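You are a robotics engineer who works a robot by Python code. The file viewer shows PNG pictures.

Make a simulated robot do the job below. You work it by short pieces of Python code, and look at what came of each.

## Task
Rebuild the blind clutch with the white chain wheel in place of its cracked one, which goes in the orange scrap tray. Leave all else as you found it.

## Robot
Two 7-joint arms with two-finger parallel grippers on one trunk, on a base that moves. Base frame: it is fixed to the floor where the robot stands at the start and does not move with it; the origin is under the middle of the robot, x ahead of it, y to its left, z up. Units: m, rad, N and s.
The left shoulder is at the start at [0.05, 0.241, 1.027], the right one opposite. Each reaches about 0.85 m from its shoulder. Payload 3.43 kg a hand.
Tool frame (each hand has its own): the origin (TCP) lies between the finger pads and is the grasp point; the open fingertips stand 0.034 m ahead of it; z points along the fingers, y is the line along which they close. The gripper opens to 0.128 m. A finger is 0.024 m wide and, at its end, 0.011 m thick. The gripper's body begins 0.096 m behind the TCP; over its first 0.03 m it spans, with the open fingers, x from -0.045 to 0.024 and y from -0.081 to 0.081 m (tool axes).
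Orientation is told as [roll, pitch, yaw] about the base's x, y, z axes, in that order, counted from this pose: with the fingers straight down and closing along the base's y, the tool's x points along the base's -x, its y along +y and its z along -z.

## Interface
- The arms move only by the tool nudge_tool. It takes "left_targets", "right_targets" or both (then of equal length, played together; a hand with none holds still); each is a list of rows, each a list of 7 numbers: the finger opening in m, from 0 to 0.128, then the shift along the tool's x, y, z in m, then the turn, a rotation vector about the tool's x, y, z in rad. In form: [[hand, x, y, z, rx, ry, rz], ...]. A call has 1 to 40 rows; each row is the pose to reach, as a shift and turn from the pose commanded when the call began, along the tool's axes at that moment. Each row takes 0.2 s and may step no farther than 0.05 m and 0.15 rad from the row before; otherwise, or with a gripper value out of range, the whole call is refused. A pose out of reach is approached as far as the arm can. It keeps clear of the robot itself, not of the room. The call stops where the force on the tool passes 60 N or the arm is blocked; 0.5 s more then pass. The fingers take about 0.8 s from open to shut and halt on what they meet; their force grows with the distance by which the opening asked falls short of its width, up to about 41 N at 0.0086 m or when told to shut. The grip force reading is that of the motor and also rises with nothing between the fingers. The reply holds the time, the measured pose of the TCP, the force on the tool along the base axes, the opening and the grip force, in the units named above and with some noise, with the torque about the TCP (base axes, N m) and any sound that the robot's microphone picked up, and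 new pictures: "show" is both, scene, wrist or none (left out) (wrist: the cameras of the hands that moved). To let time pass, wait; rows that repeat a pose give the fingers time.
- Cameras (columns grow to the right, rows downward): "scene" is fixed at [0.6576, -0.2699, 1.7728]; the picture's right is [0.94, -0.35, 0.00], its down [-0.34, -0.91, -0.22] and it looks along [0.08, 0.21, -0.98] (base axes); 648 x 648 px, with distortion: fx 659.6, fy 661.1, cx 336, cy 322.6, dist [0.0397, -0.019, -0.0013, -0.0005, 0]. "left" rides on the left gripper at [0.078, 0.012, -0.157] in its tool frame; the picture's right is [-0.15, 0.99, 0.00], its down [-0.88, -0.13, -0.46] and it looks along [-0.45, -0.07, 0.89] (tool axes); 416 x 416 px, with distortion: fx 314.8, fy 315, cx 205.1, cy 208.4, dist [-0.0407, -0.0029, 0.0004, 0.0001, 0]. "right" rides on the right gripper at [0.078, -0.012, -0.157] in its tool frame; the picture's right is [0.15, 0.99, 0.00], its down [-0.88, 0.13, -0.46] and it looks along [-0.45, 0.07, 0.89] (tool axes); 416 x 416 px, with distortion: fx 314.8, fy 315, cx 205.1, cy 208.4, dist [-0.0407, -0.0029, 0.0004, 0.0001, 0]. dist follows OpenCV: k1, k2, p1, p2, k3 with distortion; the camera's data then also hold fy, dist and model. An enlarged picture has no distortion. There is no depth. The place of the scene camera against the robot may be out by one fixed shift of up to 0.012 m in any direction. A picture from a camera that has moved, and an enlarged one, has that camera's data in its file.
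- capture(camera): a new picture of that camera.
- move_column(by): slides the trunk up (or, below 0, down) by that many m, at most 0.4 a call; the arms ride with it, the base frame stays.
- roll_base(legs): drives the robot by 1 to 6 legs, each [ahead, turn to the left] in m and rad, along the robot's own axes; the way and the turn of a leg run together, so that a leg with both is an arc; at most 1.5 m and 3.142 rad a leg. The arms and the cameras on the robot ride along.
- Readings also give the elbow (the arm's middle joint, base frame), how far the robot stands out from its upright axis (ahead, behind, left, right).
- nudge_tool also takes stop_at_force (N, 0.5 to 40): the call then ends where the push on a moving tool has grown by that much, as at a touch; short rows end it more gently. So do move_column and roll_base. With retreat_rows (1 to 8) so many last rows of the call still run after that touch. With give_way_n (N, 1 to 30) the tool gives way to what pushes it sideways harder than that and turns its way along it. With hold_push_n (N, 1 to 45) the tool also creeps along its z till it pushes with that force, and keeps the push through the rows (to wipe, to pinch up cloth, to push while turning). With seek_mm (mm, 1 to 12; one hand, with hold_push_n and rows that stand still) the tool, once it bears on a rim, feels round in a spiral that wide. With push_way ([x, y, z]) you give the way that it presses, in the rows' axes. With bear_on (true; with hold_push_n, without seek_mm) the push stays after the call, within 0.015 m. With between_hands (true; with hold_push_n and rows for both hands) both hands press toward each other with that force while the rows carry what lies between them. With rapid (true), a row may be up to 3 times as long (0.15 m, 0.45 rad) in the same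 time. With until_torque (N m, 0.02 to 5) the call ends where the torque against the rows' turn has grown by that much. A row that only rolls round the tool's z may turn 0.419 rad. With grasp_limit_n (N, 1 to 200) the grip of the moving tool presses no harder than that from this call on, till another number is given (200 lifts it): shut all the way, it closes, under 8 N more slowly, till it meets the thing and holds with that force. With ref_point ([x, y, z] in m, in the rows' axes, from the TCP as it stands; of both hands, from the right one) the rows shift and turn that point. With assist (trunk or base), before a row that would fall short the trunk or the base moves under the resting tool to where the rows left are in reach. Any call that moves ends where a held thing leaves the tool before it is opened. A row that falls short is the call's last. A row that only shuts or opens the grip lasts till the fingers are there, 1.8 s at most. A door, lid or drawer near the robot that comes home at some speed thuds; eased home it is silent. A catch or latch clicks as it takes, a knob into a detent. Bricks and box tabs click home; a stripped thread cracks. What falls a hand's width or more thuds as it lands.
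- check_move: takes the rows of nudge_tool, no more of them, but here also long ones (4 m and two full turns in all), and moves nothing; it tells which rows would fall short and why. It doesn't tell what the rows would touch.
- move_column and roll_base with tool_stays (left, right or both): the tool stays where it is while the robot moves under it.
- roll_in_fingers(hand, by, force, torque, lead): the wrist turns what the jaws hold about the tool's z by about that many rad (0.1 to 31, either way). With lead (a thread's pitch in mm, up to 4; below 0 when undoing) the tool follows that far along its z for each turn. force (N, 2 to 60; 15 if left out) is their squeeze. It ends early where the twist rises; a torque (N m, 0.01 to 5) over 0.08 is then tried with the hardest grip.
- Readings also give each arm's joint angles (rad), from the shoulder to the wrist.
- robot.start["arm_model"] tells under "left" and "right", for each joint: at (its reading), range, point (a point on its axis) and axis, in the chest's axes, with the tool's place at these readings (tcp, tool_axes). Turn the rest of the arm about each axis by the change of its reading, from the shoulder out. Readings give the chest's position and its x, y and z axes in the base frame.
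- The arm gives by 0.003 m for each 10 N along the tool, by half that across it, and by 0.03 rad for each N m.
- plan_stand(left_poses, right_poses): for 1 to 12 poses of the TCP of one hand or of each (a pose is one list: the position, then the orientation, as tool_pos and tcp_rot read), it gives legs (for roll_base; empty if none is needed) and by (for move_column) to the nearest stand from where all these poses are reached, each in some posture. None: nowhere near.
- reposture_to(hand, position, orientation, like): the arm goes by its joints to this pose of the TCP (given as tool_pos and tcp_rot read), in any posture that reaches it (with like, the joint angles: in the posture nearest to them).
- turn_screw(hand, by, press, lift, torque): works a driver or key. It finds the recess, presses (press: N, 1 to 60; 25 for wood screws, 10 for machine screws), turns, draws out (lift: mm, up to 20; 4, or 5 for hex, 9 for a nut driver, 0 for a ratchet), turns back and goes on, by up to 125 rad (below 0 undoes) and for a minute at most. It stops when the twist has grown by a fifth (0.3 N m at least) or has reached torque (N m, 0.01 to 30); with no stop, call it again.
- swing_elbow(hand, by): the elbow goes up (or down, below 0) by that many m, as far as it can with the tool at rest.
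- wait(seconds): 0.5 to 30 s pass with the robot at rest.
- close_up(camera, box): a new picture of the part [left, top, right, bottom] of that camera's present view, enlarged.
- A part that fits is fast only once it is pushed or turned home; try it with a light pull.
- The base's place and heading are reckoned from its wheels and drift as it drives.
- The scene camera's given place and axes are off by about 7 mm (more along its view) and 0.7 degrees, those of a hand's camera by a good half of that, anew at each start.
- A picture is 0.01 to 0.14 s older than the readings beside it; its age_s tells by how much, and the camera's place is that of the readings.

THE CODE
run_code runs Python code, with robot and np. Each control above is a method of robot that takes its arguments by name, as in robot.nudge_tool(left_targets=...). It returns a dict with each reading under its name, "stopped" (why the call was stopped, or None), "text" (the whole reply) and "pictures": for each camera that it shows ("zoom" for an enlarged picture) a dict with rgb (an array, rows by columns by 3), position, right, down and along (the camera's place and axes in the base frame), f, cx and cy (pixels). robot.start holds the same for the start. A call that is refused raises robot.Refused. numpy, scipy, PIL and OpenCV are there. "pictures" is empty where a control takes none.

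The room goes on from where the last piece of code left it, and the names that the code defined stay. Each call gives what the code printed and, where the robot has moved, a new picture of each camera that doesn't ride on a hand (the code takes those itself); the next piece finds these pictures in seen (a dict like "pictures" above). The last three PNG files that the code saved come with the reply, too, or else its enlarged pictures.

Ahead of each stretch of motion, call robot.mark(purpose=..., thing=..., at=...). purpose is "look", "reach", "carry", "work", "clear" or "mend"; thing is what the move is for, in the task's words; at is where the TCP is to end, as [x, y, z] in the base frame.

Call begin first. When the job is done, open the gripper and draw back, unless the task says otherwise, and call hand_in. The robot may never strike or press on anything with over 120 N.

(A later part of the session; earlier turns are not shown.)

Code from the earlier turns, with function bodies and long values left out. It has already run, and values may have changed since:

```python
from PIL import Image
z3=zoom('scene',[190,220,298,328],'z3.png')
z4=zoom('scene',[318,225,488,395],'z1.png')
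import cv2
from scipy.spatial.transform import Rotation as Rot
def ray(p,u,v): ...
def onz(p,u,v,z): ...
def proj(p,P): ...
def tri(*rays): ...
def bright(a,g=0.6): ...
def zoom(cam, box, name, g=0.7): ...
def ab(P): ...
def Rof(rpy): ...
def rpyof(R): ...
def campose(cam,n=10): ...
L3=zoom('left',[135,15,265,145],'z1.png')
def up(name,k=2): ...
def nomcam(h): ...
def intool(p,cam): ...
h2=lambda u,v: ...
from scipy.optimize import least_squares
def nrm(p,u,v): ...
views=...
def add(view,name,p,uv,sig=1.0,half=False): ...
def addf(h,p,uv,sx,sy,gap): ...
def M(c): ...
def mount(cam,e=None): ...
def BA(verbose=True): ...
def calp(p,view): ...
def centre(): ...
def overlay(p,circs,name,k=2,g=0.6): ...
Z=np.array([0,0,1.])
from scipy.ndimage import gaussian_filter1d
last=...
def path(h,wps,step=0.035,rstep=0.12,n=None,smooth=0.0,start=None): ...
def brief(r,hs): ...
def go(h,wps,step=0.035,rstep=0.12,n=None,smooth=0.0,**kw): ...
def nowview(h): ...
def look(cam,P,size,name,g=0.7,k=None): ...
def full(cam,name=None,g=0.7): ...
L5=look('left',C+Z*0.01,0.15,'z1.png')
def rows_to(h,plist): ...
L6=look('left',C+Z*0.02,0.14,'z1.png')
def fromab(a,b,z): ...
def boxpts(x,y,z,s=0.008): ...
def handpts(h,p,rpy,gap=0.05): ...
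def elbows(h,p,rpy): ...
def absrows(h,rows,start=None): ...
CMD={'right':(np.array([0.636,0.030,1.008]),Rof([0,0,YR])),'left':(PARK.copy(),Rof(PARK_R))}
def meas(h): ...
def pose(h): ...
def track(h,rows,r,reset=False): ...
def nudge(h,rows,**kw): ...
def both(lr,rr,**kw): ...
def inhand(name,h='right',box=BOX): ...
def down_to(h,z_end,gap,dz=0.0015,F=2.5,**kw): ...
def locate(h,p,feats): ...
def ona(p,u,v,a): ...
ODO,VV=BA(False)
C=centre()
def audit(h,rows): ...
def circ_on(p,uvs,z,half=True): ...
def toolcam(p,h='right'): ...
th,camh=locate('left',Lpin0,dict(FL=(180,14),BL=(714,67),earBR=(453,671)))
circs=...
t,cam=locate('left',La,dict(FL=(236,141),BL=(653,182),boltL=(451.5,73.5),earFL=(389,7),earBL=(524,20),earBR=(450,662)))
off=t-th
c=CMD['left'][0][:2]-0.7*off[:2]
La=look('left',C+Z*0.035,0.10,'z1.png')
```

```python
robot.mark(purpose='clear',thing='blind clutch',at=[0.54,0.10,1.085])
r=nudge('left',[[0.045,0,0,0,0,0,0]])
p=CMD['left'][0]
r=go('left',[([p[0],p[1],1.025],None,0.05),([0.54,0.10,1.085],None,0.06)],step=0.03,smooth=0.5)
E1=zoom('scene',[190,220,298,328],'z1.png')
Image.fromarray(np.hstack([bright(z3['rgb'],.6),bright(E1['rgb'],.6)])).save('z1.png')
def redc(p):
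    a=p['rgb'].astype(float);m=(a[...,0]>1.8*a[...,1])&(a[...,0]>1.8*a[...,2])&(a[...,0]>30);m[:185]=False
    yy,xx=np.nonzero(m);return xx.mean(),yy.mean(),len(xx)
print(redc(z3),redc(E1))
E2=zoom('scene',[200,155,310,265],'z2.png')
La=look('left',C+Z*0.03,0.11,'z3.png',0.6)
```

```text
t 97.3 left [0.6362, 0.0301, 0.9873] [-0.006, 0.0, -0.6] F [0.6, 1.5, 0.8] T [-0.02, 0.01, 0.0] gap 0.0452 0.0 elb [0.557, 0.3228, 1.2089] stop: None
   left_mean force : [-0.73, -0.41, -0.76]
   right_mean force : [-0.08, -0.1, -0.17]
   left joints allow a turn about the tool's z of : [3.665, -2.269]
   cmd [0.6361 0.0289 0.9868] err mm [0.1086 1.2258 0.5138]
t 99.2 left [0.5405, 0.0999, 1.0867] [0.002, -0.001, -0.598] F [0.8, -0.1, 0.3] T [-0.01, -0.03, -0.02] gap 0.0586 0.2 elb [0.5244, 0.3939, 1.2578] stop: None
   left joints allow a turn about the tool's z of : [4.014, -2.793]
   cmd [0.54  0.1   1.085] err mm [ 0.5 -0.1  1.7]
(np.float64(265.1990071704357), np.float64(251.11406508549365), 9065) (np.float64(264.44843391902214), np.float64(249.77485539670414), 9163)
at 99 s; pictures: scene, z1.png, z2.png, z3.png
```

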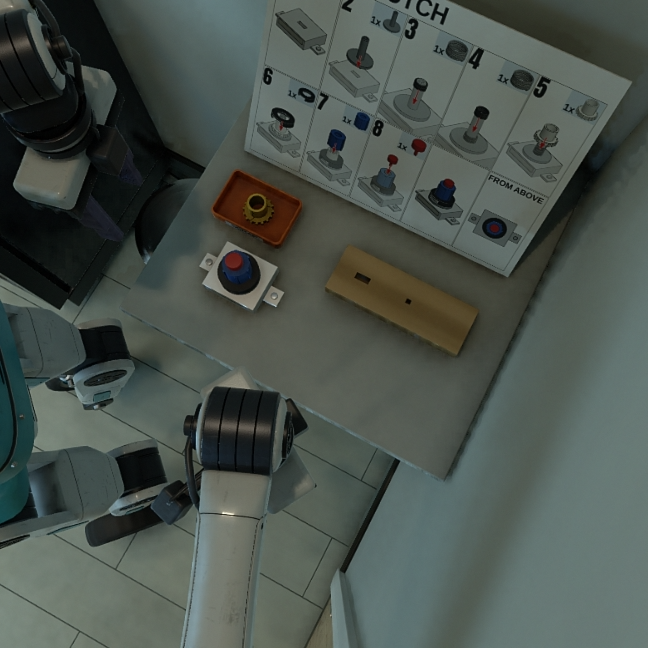

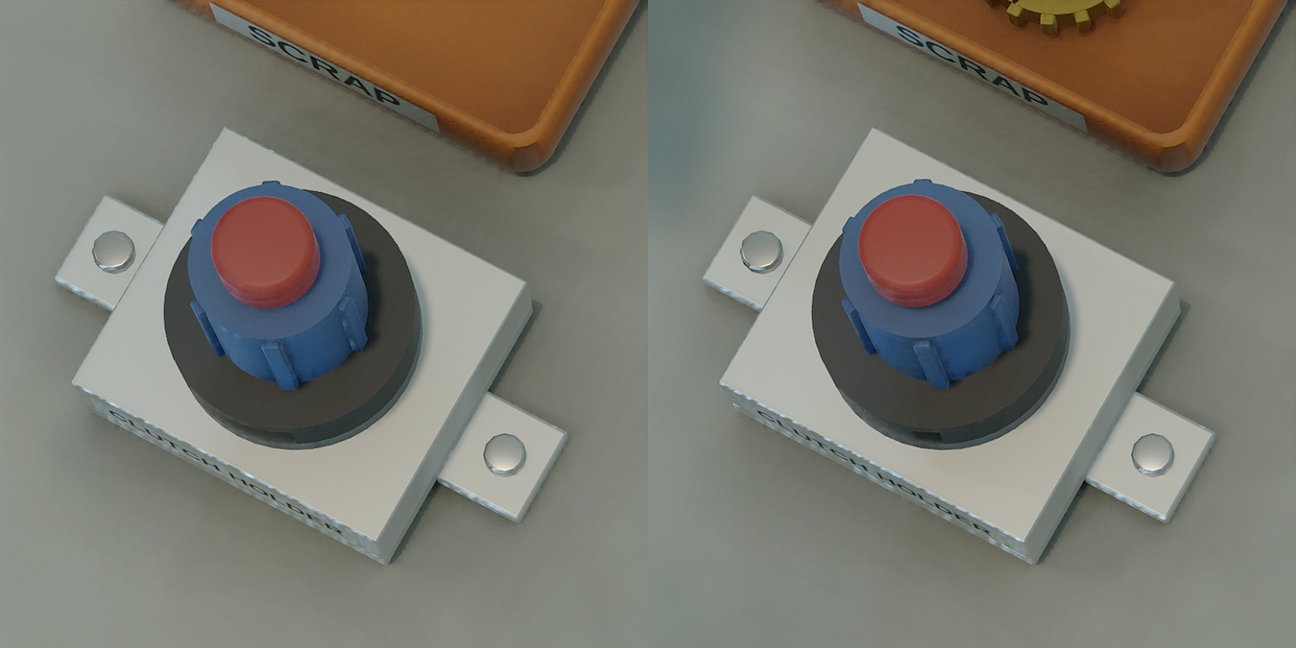

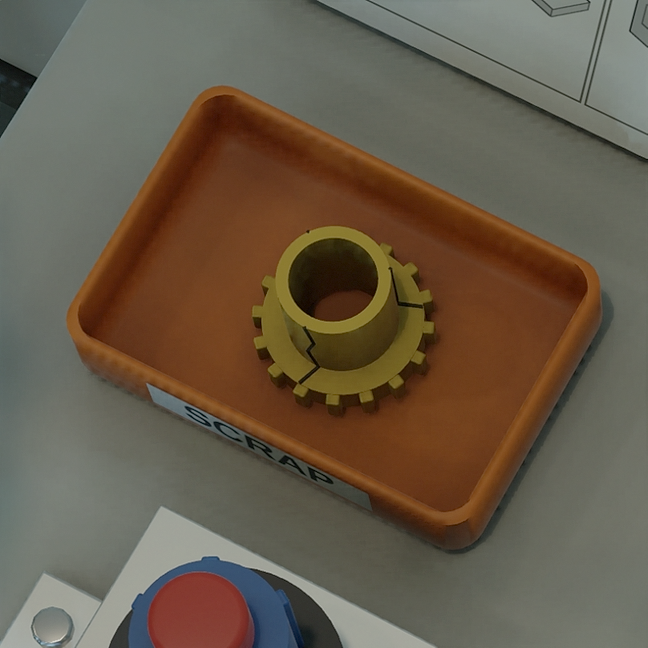

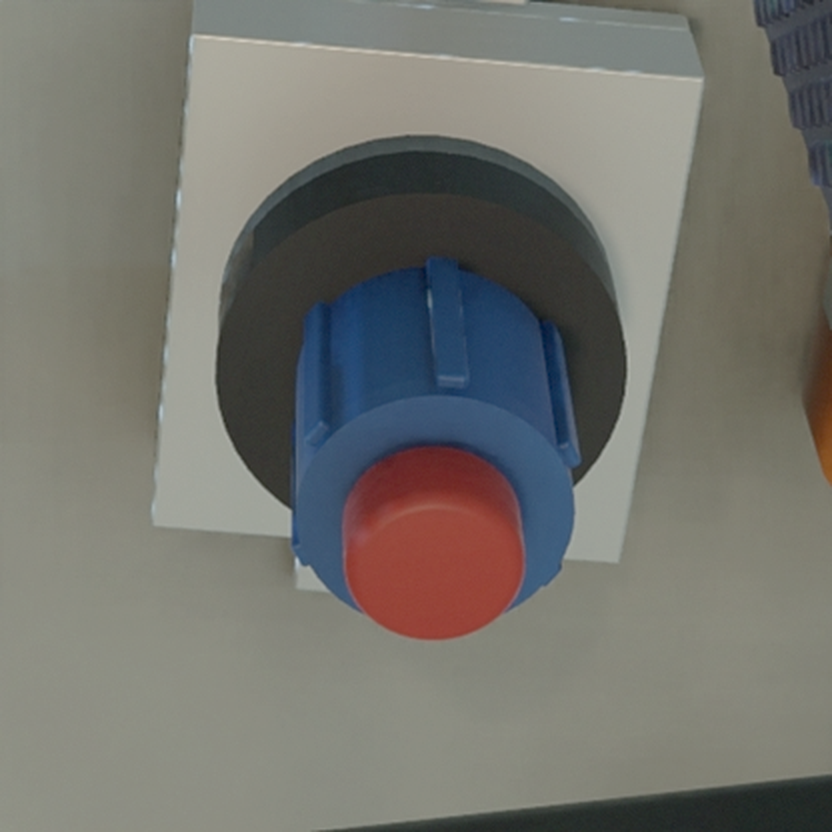

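```python
from scipy.ndimage import map_coordinates
from scipy.spatial import ConvexHull
t,camE=locate('left',La,dict(FL=(191,35),BL=(704,79),FR=(152,526),BR=(621,563)))
def rededge(p,c,r0,r1):
    a=cv2.GaussianBlur(p['rgb'].astype(np.float32),(0,0),0.7);f=a[...,0]-a[...,2]
    out=[]
    for th_ in np.linspace(0,2*np.pi,90,endpoint=False):
        rs=np.arange(r0,r1,0.1);v=map_coordinates(f,[c[1]+rs*np.sin(th_),c[0]+rs*np.cos(th_)],order=1)
        i=np.argmax(v<0)
        if i>30 and i<len(rs)-31:
            mid=(v[i-25]+v[i+25])/2;j=i-25+np.argmax(v[i-25:]<mid);out.append([c[0]+rs[j]*np.cos(th_),c[1]+rs[j]*np.sin(th_)])
    return np.array(out)
def sil_res(p,E,x,shape):
    rad,hh,fil=shape;th_=np.linspace(0,2*np.pi,120,endpoint=False);ring=np.stack([np.cos(th_),np.sin(th_),0*th_],1)
    prof=[(rad,0)]+[(rad-fil+fil*np.cos(a),hh-fil+fil*np.sin(a)) for a in np.linspace(0,np.pi/2,7)]
    uv=proj(p,np.vstack([x+ring*r_+Z*z for r_,z in prof]));eq=ConvexHull(uv).equations
    return (E@eq[:,:2].T+eq[:,2]).max(1)
def edges(p):
    c=proj(p,[.6367,.0296,.958])[0];rp=0.011*p['f']/((np.array([.6367,.0296,.958])-p['position'])@p['along']);return rededge(p,c,0.6*rp,1.5*rp)
def viewcam(p,v):
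    cam,t,rpy,_=views[v];return calp(p,(cam,t+VV[v][:3],rpyof(Rot.from_rotvec(VV[v][3:]).as_matrix()@Rof(rpy)),False))
before=[calp(z3,'S'),viewcam(L3,'L1'),viewcam(L5,'L2'),viewcam(L6,'L3')];after=[calp(E1,'S'),camE]
Eb=[edges(p) for p in before];Ea=[edges(p) for p in after]
def res(x): return np.concatenate([sil_res(p,E,x[:3],(x[6],x[7],.0015)) for p,E in zip(before,Eb)]+[sil_res(p,E,x[3:6],(x[6],x[7],.0015)) for p,E in zip(after,Ea)])
s=least_squares(res,[.6367,.0296,.9535]*2+[.011,.010],x_scale=0.001,loss='soft_l1',f_scale=0.4)
print(s.x*1000,'after-before mm',(s.x[3:6]-s.x[:3])*1000,np.median(np.abs(s.fun)))
# picture shift check on fixed things
def shift(a,b,box):
    l,t_,r_,b_=box;g=lambda p:cv2.GaussianBlur(p['rgb'][t_:b_,l:r_].astype(np.float32).mean(2),(0,0),1)
    return cv2.findTransformECC(g(a),g(b),np.eye(2,3,dtype=np.float32),cv2.MOTION_TRANSLATION)[1][:,2]
for n,b in dict(earL=(45,185,160,315),earR=(440,380,580,530),cover=(330,340,435,450),ribs=(255,330,375,395)).items(): print(n,shift(z3,E1,b))
overlay(camE,circs[:4]+[(s.x[:3],s.x[6]),(s.x[:3]+Z*(s.x[7]-.001),s.x[6])],'z3.png',2.4)
```

```text
seen tcp [0.5399 0.1005 1.0871] minus reading mm [-0.6463  0.5911  0.3596] rot [-0.0007 -0.0009 -0.0014] rms 0.74
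[636.7943  29.5756 953.7832 636.9961  29.819  954.4896  10.9381  11.2548] after-before mm [0.2018 0.2433 0.7065] 0.2979389395244283
earL [ 0.0394 -0.0283]
earR [-0.0586  0.1868]
cover [-0.0488  0.1226]
ribs [ 3.3713 -2.0342]
at 99 s; pictures: z3.png
```

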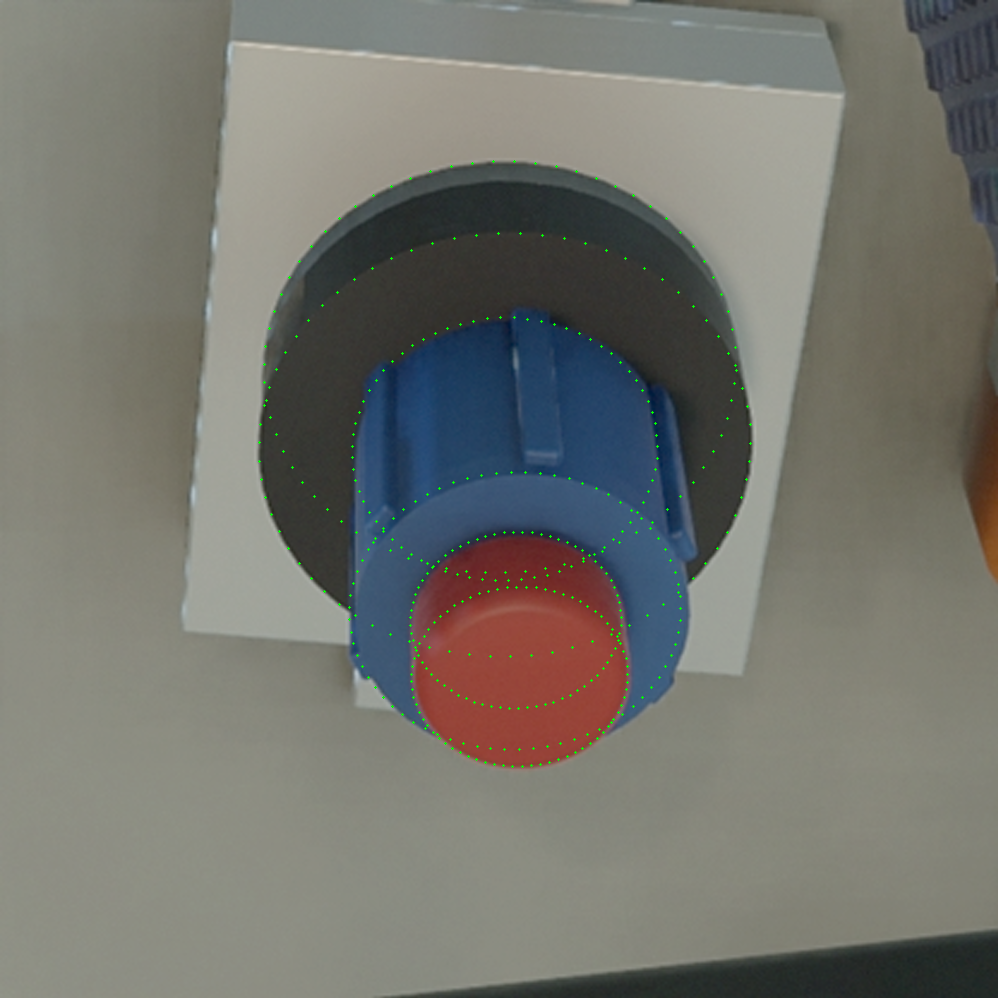

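```python
robot.mark(purpose='work',thing='red pin of the blind clutch',at=[0.6367,0.0296,0.999])
r=go('left',[([0.6367,0.029,1.025],None,0.002),([0.6367,0.029,1.002],None,0.002)],step=0.03,smooth=0.5)
r=nudge('left',[[0.002,0,0,0,0,0,0]]*2,hold_push_n=18)
print(r['text'])
```

```text
t 101.0 left [0.6375, 0.0329, 1.0042] [0.005, 0.001, -0.6] F [0.2, 0.5, -0.3] T [-0.04, 0.01, 0.0] gap 0.0 28.7 elb [0.5566, 0.317, 1.2216] stop: None
   left joints allow a turn about the tool's z of : [3.665, -2.269]
   cmd [0.6367 0.029  1.002 ] err mm [0.8 3.9 2.2]
t 101.7 left [0.6366, 0.0313, 0.9982] [0.004, -0.006, -0.6] F [-0.7, 1.5, 14.6] T [0.06, 0.02, 0.01] gap 0.0 29.0 elb [0.5604, 0.3202, 1.2144] stop: None
   left_mean force : [-0.39, 0.64, 5.35]
   right_mean force : [0.13, -0.1, -0.14]
   left joints allow a turn about the tool's z of : [3.665, -2.269]
   cmd [0.6367 0.029  0.9982] err mm [-0.1  2.3  0. ]
t: 101.7
left_tool_pos: [0.6366, 0.0313, 0.9982]
left_tcp_rot: [0.004, -0.006, -0.6]
left_wrist_force: [-0.7, 1.5, 14.6]
left_mean force: [-0.39, 0.64, 5.35]
left_ft_torque: [0.06, 0.02, 0.01]
left_finger_gap: 0.0
left_finger_force: 29.0
left_joint angles: [1.655, 0.321, -1.529, 1.698, 1.655, -1.627, 0.78]
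left_elbow: [0.5604, 0.3202, 1.2144]
right_tool_pos: [0.608, -0.2085, 1.0293]
right_tcp_rot: [-0.002, -0.004, 0.211]
right_wrist_force: [-0.5, -1.8, 0.2]
right_mean force: [0.13, -0.1, -0.14]
right_ft_torque: [-0.05, 0.0, 0.02]
right_finger_gap: 0.0595
right_finger_force: 0.0
right_joint angles: [1.831, 0.904, -1.625, 2.026, -1.363, 1.635, -2.225]
right_elbow: [0.4631, -0.4673, 1.242]
left joints allow a turn about the tool's z of: [3.665, -2.269]
trunk travel left (down, up): [-0.361, 0.041]
robot x, y, heading: [0.2111, 0.0011, 0.008]
stands out: [0.481, 0.28, 0.373, 0.532]
chest position: [0.21, -0.001, 1.1901]
chest axes: [[1.0, 0.0029, 0.0012], [-0.0029, 1.0, -0.0001], [-0.0012, 0.0001, 1.0]]
at 102 s; pictures: scene
```

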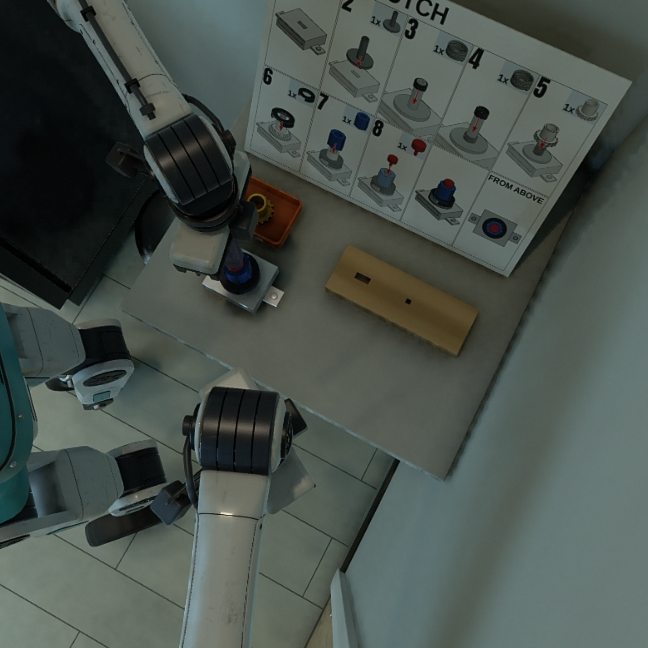

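```python
E3=zoom('scene',[190,220,298,328],'z1.png')
crop=lambda p:cv2.resize(bright(p['rgb'][175:335,185:345],.55),None,fx=3,fy=3,interpolation=cv2.INTER_CUBIC)
Image.fromarray(np.hstack([crop(z3),crop(E1),crop(E3)])).save('z1.png')
def lowedge(p):
    a=cv2.GaussianBlur(p['rgb'].astype(np.float32),(0,0),0.8);f=a[...,0]-a[...,2];out=[]
    for th_ in np.radians(np.arange(20,85,8)):
        rs=np.arange(42,70,0.05);v=np.mean([map_coordinates(f,[251+rs*np.sin(th_+e),265+rs*np.cos(th_+e)],order=1) for e in np.linspace(-.06,.06,7)],0)
        i=np.argmin(np.gradient(gaussian_filter1d(v,15)));out.append(rs[i])
    return np.round(out,2),np.mean(out).round(2)
for p in (z3,E1,E3): print(lowedge(p))
```

```text
(array([56.3 , 56.85, 57.25, 57.45, 57.5 , 57.5 , 57.4 , 57.15, 56.85]), np.float64(57.14))
(array([55.45, 55.75, 55.9 , 56.  , 56.05, 55.9 , 55.7 , 55.7 , 55.6 ]), np.float64(55.78))
(array([56.5 , 57.05, 57.4 , 57.65, 57.8 , 57.8 , 57.8 , 57.65, 57.4 ]), np.float64(57.45))
at 102 s; pictures: z1.png
```

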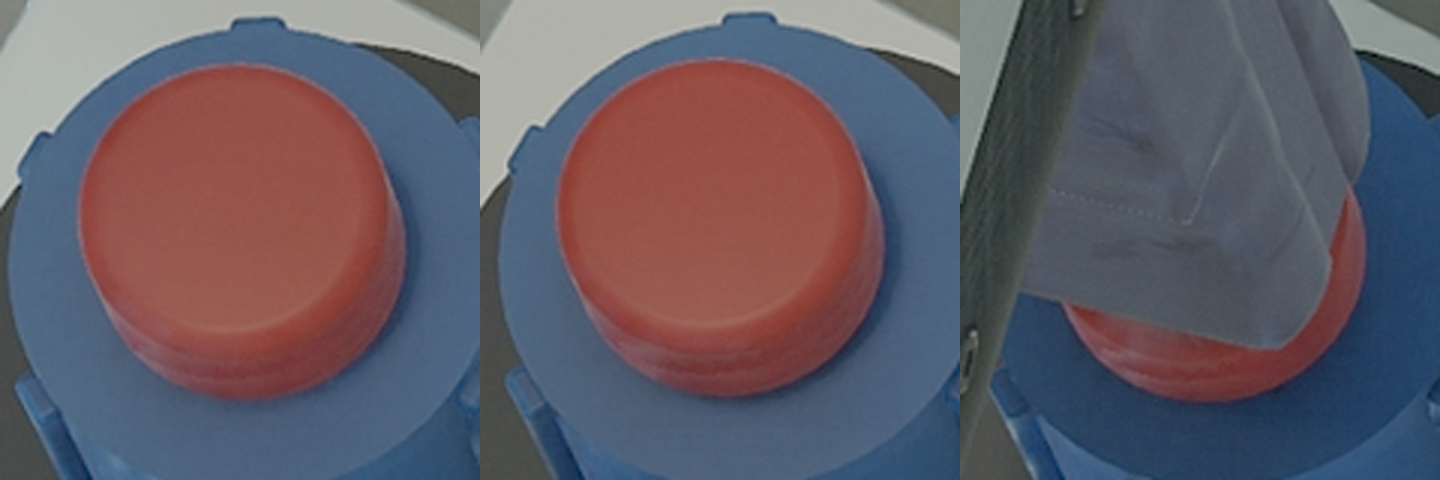

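```python
robot.mark(purpose='clear',thing='blind clutch',at=[0.54,0.10,1.085])
p=CMD['left'][0]
r=go('left',[([p[0],p[1],1.035],None,0.002),([0.54,0.10,1.09],None,0.07)],step=0.03,smooth=0.5)
E4=zoom('scene',[190,220,298,328],'z1.png')
Image.fromarray(np.hstack([bright(z3['rgb'],.6),bright(E4['rgb'],.6)])).save('z1.png')
print(redc(z3),redc(E4),lowedge(z3)[1],lowedge(E4)[1])
La=look('left',C+Z*0.03,0.11,'z2.png',0.6)
E5=robot.close_up(camera='scene',box=[318,225,488,395])['pictures']['zoom'];print('wooden rest shift px',shift(z4,E5,(15,60,630,515)))
print(last['left_finger_gap'],last['right_finger_gap'])
```

```text
t 103.5 left [0.5394, 0.1028, 1.0841] [0.004, -0.003, -0.598] F [0.6, 0.6, 0.3] T [-0.02, 0.01, 0.01] gap 0.0702 0.0 elb [0.5212, 0.3956, 1.2572] stop: None
   left joints allow a turn about the tool's z of : [4.014, -2.094]
   cmd [0.54 0.1  1.09] err mm [-0.6  2.8 -5.9]
(np.float64(265.1990071704357), np.float64(251.11406508549365), 9065) (np.float64(264.9021071115013), np.float64(251.5629938542581), 9112) 57.14 57.34
wooden rest shift px [-0.011  -0.1399]
0.0702 0.0595
at 104 s; pictures: scene, z1.png, z2.png
```

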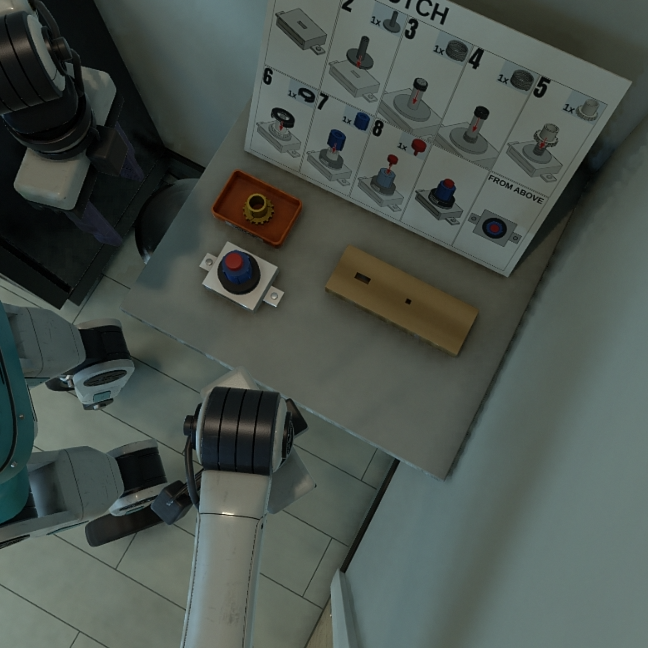

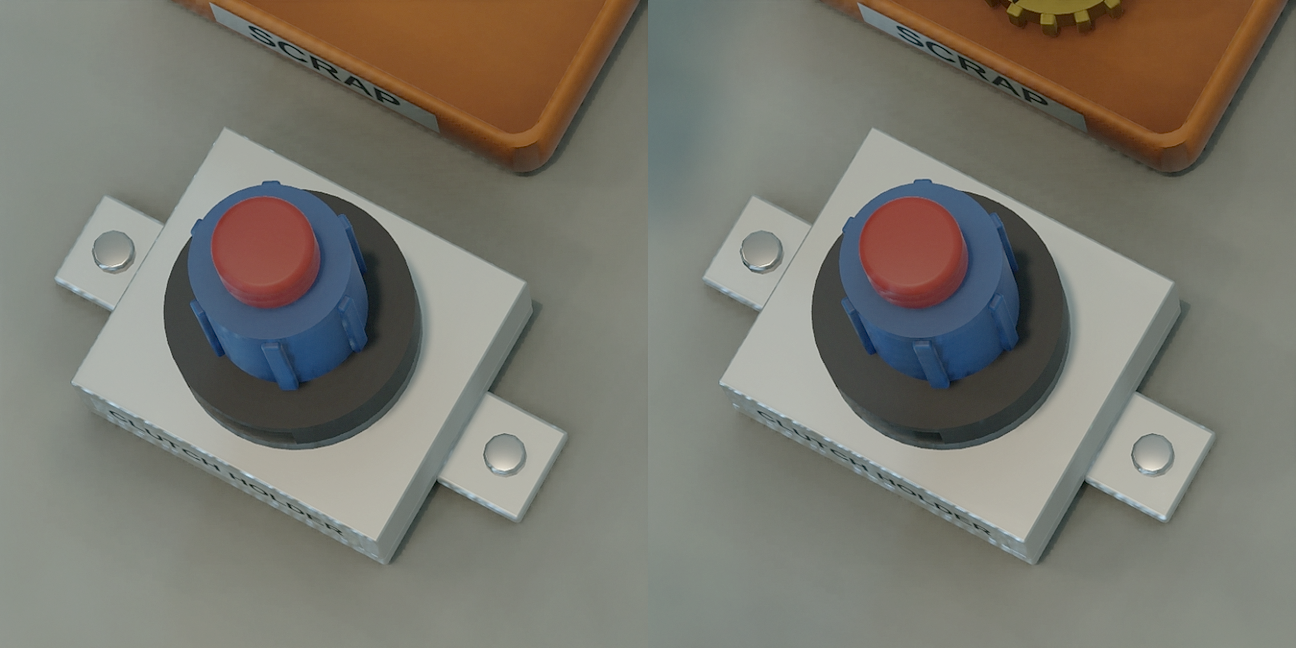

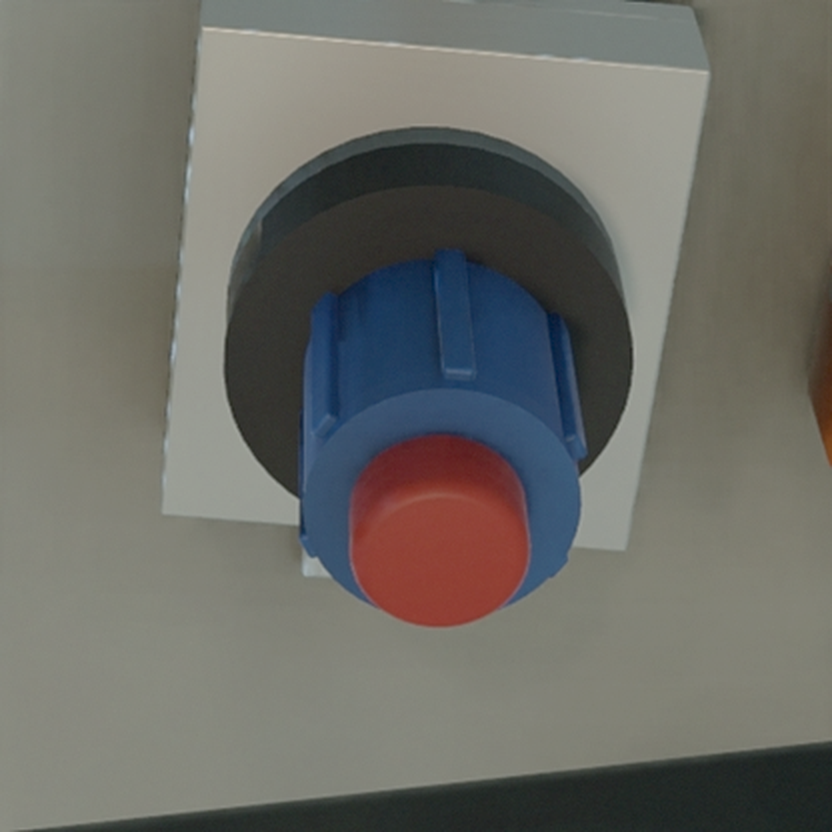

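Request:
hand_in()

```text
Handed in.
```

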